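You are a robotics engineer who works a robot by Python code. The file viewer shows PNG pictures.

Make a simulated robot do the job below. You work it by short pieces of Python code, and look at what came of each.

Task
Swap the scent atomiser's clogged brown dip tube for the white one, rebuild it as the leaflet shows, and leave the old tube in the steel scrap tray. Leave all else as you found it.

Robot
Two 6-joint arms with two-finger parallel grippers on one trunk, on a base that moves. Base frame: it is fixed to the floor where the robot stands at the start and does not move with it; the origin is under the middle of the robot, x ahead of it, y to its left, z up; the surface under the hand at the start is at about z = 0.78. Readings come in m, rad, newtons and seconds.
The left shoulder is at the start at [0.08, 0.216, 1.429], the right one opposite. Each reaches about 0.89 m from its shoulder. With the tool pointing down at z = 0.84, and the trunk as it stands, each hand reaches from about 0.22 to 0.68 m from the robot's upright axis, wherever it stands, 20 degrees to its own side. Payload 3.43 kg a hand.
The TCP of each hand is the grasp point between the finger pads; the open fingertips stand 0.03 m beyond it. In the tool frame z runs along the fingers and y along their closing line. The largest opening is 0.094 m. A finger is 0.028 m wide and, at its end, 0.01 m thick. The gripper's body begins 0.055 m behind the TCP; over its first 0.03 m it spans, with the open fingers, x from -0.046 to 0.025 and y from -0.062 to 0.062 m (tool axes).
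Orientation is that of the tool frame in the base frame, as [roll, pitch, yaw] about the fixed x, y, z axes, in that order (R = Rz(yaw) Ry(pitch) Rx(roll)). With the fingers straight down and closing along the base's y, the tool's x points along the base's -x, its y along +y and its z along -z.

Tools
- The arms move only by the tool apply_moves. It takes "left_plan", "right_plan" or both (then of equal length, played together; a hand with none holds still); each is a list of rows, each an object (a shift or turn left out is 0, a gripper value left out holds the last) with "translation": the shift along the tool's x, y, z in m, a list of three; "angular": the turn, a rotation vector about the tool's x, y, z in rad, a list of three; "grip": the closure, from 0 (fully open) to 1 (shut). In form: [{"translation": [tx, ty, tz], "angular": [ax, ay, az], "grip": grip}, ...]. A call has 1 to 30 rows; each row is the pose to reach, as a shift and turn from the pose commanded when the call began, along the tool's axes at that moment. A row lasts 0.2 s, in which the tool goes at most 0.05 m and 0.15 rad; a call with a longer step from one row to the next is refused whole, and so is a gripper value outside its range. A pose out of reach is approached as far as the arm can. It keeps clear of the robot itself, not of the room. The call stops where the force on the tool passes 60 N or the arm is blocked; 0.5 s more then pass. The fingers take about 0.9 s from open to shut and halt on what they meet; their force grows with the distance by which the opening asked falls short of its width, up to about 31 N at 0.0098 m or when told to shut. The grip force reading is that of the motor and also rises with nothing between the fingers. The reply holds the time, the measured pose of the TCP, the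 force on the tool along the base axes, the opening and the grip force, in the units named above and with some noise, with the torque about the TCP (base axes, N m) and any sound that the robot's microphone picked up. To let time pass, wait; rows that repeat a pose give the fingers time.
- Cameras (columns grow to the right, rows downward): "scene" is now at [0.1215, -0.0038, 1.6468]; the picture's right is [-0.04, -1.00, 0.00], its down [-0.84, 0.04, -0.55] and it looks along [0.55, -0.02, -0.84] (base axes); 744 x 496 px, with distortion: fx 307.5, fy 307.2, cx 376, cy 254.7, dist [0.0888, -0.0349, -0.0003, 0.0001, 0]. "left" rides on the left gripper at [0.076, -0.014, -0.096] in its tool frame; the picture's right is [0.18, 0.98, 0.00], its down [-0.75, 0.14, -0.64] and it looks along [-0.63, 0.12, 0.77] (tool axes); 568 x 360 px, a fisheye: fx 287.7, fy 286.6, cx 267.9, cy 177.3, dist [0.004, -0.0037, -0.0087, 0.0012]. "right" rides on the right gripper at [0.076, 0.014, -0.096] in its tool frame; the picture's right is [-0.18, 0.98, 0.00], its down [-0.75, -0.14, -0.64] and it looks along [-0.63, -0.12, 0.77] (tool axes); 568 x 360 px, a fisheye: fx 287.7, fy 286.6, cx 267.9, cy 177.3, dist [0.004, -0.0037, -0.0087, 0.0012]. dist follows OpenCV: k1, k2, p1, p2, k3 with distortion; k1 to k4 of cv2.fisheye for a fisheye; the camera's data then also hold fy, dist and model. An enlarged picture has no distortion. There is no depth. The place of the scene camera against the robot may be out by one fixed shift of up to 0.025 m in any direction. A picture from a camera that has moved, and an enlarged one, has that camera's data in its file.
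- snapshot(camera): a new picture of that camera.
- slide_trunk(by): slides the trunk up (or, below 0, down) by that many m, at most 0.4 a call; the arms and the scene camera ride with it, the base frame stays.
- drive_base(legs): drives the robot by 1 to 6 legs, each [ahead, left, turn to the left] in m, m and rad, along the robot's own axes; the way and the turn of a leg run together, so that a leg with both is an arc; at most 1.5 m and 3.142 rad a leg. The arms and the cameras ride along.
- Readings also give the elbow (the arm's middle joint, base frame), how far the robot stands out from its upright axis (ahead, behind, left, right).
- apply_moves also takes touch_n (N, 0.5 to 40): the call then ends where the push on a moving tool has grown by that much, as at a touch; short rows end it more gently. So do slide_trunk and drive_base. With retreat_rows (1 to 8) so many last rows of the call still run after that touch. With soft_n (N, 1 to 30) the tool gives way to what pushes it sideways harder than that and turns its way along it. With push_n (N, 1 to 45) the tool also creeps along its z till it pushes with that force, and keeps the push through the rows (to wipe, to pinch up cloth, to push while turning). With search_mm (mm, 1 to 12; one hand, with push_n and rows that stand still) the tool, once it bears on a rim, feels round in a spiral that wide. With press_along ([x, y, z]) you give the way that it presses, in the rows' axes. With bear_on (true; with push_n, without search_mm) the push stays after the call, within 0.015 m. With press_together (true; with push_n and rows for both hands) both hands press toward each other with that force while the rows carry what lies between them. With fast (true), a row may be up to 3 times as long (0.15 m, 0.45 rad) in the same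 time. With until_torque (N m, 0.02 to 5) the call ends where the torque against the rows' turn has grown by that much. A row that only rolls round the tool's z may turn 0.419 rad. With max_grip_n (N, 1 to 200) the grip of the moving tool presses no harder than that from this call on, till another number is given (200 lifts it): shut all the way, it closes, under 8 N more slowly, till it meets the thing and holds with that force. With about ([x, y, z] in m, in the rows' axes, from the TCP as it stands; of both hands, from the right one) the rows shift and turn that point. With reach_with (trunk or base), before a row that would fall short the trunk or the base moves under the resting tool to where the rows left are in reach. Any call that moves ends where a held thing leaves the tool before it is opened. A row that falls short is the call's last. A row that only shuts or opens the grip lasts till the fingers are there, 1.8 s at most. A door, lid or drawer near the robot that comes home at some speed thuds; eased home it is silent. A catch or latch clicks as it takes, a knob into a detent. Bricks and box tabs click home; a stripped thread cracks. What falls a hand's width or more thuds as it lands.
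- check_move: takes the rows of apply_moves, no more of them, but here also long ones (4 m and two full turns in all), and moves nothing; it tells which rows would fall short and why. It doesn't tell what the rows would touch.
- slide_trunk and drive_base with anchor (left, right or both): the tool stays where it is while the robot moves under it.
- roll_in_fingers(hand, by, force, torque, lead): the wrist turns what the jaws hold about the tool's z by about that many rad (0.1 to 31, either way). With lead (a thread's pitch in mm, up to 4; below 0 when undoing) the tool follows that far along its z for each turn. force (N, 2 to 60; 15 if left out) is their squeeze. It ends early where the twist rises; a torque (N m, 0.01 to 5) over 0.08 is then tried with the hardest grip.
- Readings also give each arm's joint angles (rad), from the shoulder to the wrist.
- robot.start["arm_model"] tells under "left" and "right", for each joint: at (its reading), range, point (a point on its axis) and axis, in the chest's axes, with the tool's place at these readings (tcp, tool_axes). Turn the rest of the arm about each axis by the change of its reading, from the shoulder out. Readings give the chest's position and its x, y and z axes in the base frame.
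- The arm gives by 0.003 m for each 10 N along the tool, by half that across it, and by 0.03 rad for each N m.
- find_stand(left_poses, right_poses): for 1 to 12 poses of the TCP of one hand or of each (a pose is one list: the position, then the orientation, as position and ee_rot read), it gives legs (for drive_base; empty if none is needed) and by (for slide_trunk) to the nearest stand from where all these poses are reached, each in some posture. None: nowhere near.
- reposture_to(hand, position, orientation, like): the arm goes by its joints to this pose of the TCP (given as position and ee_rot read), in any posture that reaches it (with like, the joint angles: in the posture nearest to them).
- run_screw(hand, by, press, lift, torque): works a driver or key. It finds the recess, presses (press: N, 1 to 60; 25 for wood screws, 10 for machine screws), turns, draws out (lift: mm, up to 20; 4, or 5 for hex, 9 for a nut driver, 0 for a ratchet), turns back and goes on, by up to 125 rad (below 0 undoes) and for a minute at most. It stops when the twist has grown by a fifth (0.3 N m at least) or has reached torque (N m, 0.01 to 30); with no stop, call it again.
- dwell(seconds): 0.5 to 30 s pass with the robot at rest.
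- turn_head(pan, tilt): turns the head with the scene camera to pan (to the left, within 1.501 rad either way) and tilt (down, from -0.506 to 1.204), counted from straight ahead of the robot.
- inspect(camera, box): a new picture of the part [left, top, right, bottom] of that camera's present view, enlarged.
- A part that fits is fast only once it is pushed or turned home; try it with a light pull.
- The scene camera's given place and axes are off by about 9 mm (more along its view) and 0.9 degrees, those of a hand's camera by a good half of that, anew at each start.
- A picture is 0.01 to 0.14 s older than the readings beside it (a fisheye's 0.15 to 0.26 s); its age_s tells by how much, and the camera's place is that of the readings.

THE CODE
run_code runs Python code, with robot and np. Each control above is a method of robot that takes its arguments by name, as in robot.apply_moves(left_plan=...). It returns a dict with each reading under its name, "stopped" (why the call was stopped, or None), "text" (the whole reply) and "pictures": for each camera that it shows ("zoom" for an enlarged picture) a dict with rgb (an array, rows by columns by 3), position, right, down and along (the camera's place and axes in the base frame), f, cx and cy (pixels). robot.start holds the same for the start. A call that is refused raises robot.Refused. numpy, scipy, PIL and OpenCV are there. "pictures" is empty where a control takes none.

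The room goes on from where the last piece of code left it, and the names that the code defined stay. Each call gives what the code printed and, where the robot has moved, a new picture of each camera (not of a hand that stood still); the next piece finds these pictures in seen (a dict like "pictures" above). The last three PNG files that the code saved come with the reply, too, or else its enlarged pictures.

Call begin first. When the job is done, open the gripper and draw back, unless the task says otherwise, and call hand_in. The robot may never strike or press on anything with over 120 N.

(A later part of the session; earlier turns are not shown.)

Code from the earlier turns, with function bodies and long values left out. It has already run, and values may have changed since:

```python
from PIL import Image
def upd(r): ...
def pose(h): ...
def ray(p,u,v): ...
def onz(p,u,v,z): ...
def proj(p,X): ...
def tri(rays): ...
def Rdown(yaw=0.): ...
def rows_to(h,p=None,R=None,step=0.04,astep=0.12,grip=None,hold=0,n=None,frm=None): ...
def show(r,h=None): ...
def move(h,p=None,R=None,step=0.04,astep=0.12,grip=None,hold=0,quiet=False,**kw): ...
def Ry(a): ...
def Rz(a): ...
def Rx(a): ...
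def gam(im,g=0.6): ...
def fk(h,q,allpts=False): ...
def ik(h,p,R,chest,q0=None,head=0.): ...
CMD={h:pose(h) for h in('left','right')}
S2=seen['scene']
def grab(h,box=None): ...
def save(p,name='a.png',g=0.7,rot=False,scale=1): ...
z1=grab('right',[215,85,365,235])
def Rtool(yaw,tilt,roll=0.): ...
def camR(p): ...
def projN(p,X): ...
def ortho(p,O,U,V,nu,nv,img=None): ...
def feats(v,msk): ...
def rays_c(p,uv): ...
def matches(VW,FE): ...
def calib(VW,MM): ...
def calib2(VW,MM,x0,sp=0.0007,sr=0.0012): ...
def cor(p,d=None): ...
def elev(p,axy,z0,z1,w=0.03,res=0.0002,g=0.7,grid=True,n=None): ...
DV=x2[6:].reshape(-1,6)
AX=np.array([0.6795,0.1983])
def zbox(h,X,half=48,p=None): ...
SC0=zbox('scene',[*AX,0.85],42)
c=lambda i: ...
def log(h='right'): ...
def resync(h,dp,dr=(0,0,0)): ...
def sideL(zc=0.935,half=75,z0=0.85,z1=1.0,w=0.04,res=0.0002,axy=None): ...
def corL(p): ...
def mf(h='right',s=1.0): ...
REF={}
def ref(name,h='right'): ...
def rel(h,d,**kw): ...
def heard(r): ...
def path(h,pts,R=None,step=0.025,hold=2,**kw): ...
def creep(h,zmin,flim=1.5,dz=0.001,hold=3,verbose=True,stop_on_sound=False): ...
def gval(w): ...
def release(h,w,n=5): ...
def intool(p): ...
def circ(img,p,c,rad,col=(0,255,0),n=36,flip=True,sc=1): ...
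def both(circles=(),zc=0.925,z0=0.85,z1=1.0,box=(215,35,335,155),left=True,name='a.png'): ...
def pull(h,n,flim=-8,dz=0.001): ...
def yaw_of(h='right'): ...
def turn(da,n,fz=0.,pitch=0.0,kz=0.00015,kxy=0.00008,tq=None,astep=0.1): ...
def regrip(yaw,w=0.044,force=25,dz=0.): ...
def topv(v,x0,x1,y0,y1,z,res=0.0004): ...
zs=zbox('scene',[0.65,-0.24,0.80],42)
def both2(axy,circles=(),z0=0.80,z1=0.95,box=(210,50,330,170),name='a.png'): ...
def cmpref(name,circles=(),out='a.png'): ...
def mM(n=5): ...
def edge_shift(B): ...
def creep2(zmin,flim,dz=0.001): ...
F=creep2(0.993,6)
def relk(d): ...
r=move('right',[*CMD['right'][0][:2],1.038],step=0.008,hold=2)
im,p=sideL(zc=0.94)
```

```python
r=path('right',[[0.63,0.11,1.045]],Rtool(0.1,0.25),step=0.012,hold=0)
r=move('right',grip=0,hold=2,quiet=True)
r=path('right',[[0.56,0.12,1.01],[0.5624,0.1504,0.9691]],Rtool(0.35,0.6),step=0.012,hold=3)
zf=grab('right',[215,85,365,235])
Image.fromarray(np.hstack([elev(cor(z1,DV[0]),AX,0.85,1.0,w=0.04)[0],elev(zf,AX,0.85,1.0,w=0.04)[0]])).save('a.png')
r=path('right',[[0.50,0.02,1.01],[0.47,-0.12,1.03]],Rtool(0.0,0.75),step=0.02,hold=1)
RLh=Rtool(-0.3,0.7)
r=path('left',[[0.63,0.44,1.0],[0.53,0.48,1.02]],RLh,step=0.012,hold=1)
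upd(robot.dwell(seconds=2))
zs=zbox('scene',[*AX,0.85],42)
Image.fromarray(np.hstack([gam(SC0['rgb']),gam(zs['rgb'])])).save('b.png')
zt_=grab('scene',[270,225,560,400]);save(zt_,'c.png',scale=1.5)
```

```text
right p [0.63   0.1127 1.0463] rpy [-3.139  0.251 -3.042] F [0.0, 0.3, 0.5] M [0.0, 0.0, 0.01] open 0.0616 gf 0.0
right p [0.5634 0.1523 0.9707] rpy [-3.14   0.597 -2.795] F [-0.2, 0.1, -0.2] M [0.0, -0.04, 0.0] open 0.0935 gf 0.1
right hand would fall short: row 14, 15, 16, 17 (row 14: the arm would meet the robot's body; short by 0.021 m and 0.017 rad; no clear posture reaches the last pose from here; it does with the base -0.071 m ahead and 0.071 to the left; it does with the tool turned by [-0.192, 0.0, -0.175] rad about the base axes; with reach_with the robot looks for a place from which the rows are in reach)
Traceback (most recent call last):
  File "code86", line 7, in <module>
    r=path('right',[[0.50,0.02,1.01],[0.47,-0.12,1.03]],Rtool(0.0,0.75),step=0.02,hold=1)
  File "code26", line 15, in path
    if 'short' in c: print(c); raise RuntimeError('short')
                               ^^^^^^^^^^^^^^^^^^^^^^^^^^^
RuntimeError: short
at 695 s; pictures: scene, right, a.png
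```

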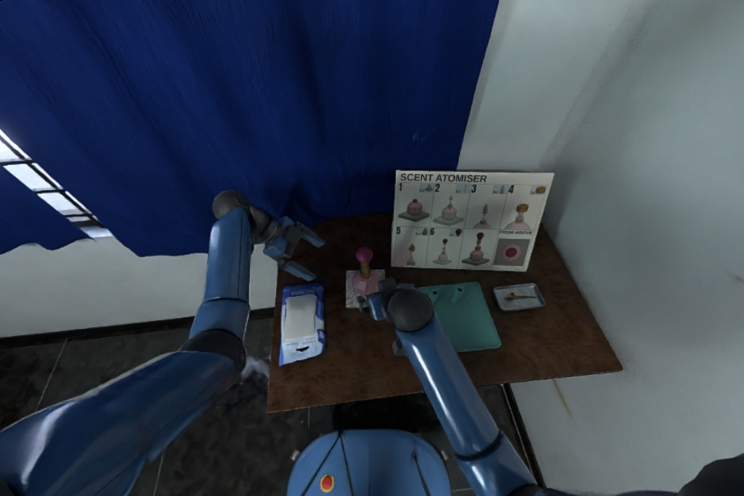

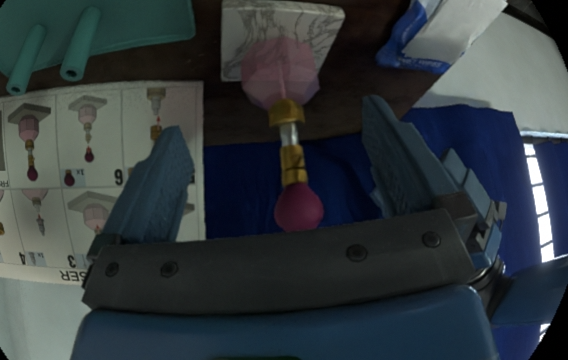

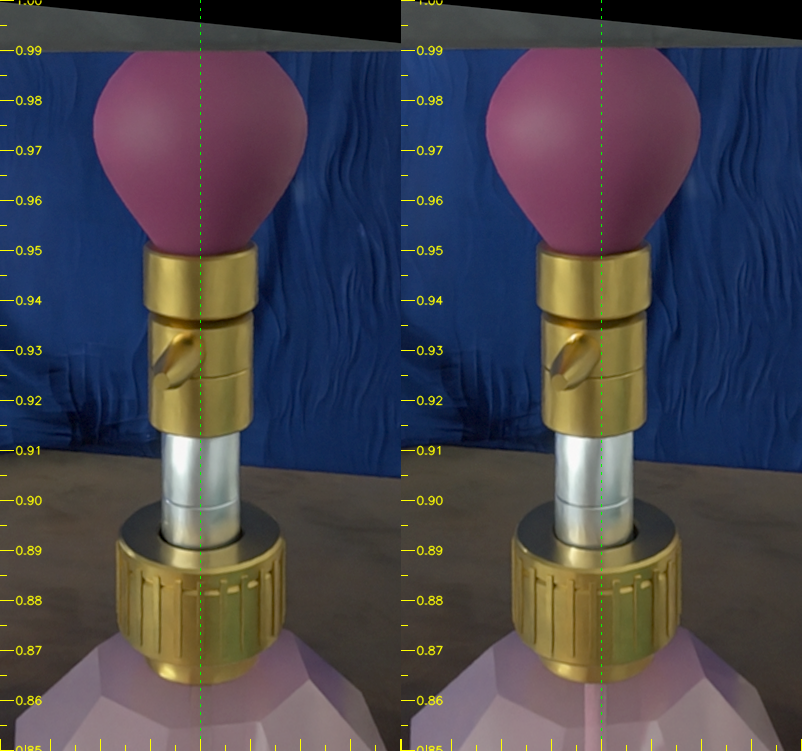

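```python
r=path('right',[[0.55,0.04,1.02],[0.55,-0.08,1.04]],Rtool(0.0,0.7),step=0.02,hold=1)
r=path('left',[[0.65,0.44,1.0],[0.58,0.52,1.03]],Rtool(-0.3,0.7),step=0.012,hold=1)
r=upd(robot.dwell(seconds=2));heard(r)
zs=zbox('scene',[*AX,0.85],42)
Image.fromarray(np.hstack([gam(SC0['rgb']),gam(zs['rgb'])])).save('b.png')
sf=grab('scene')
Image.fromarray(np.hstack([gam(S2['rgb'])[150:420,250:640],gam(sf['rgb'])[150:420,250:640]])).resize((1560,540),Image.LANCZOS).save('c.png')
zr=zbox('right',[0.65,-0.247,0.79],60);save(zr,'a.png',rot=True)
```

```text
right p [ 0.549  -0.0807  1.0395] rpy [3.141 0.694 3.14 ] F [0.2, -0.1, -0.1] M [0.01, 0.02, 0.02] open 0.0935 gf 0.1
left p [0.5789 0.5236 1.029 ] rpy [-3.134  0.703  2.845] F [0.9, 0.2, 0.5] M [-0.02, 0.01, -0.01] open 0.0942 gf 0.1
at 705 s; pictures: scene, right, left, b.png, c.png, a.png
```

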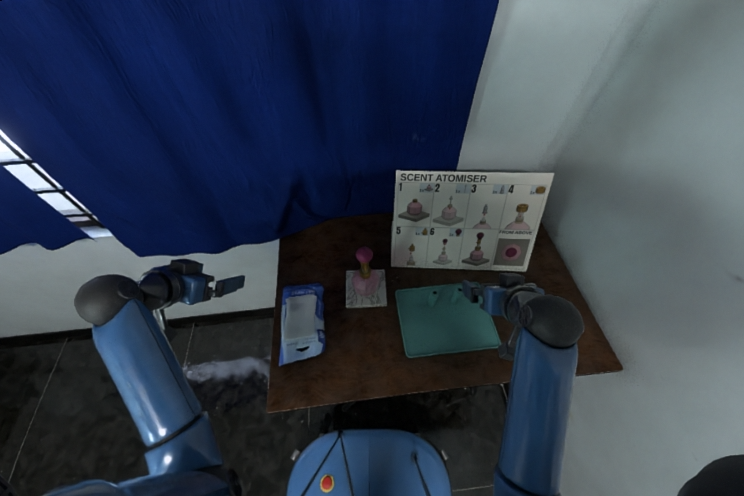

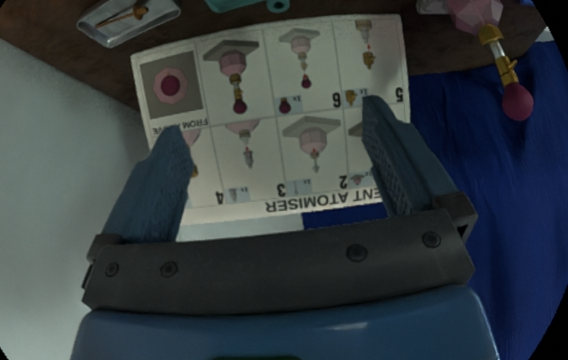

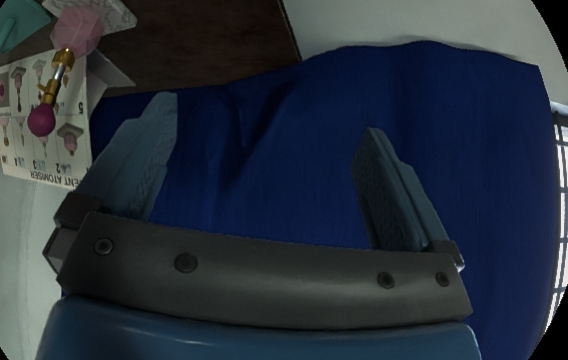

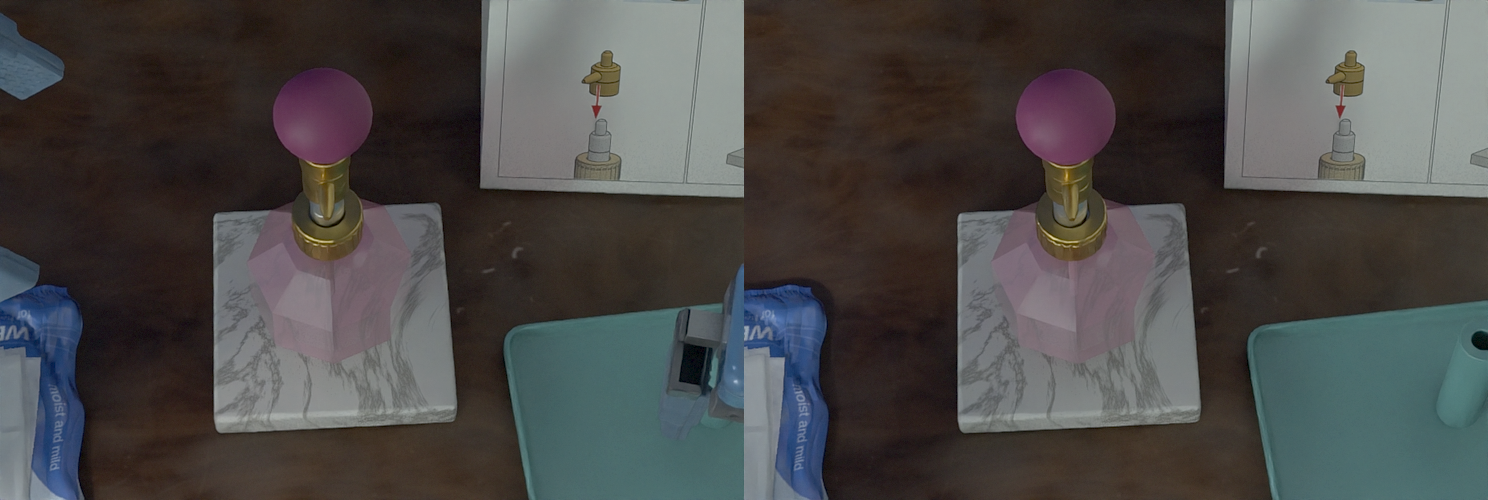

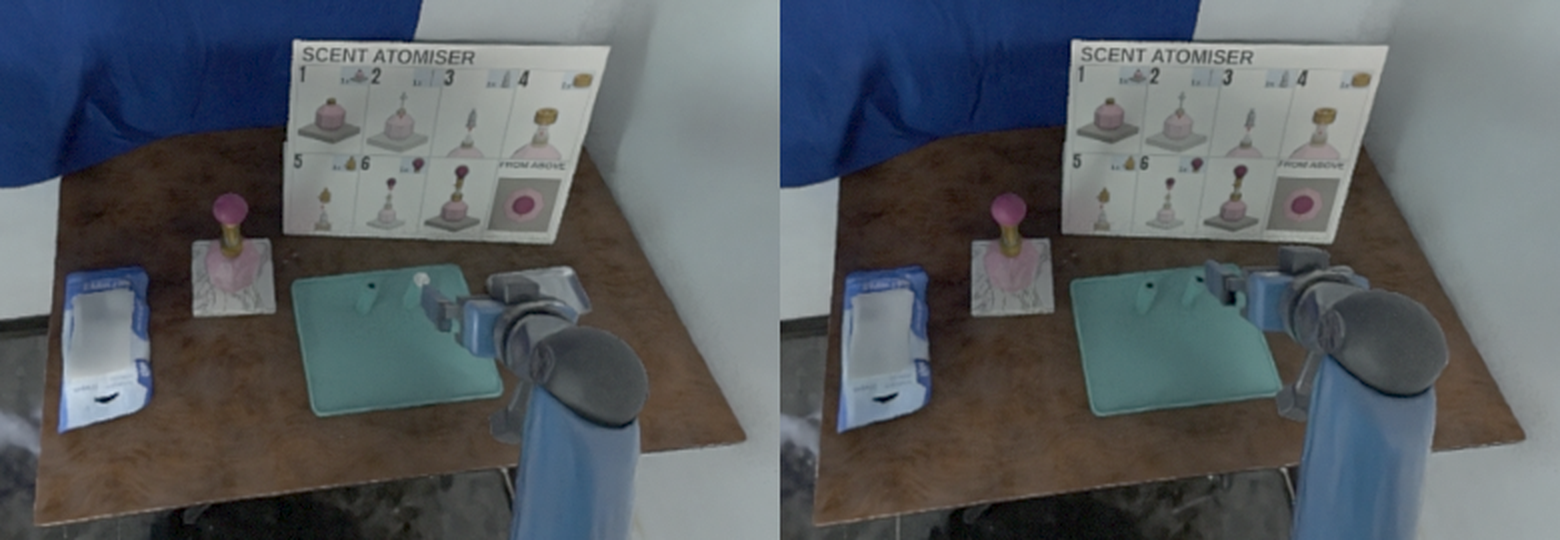

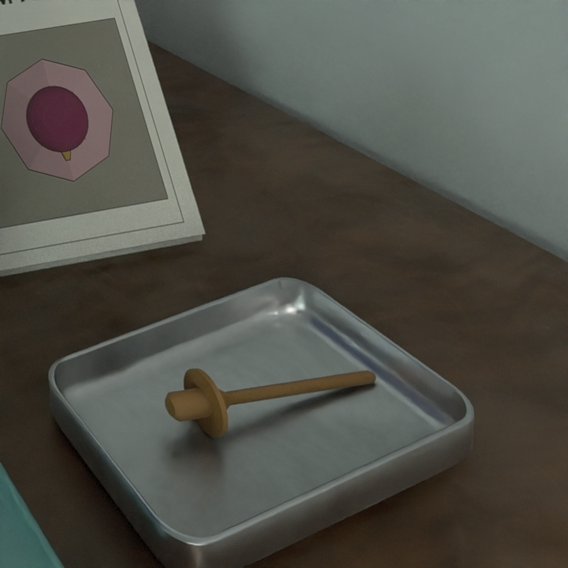

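Request:
hand_in()

```text
Handed in.
```

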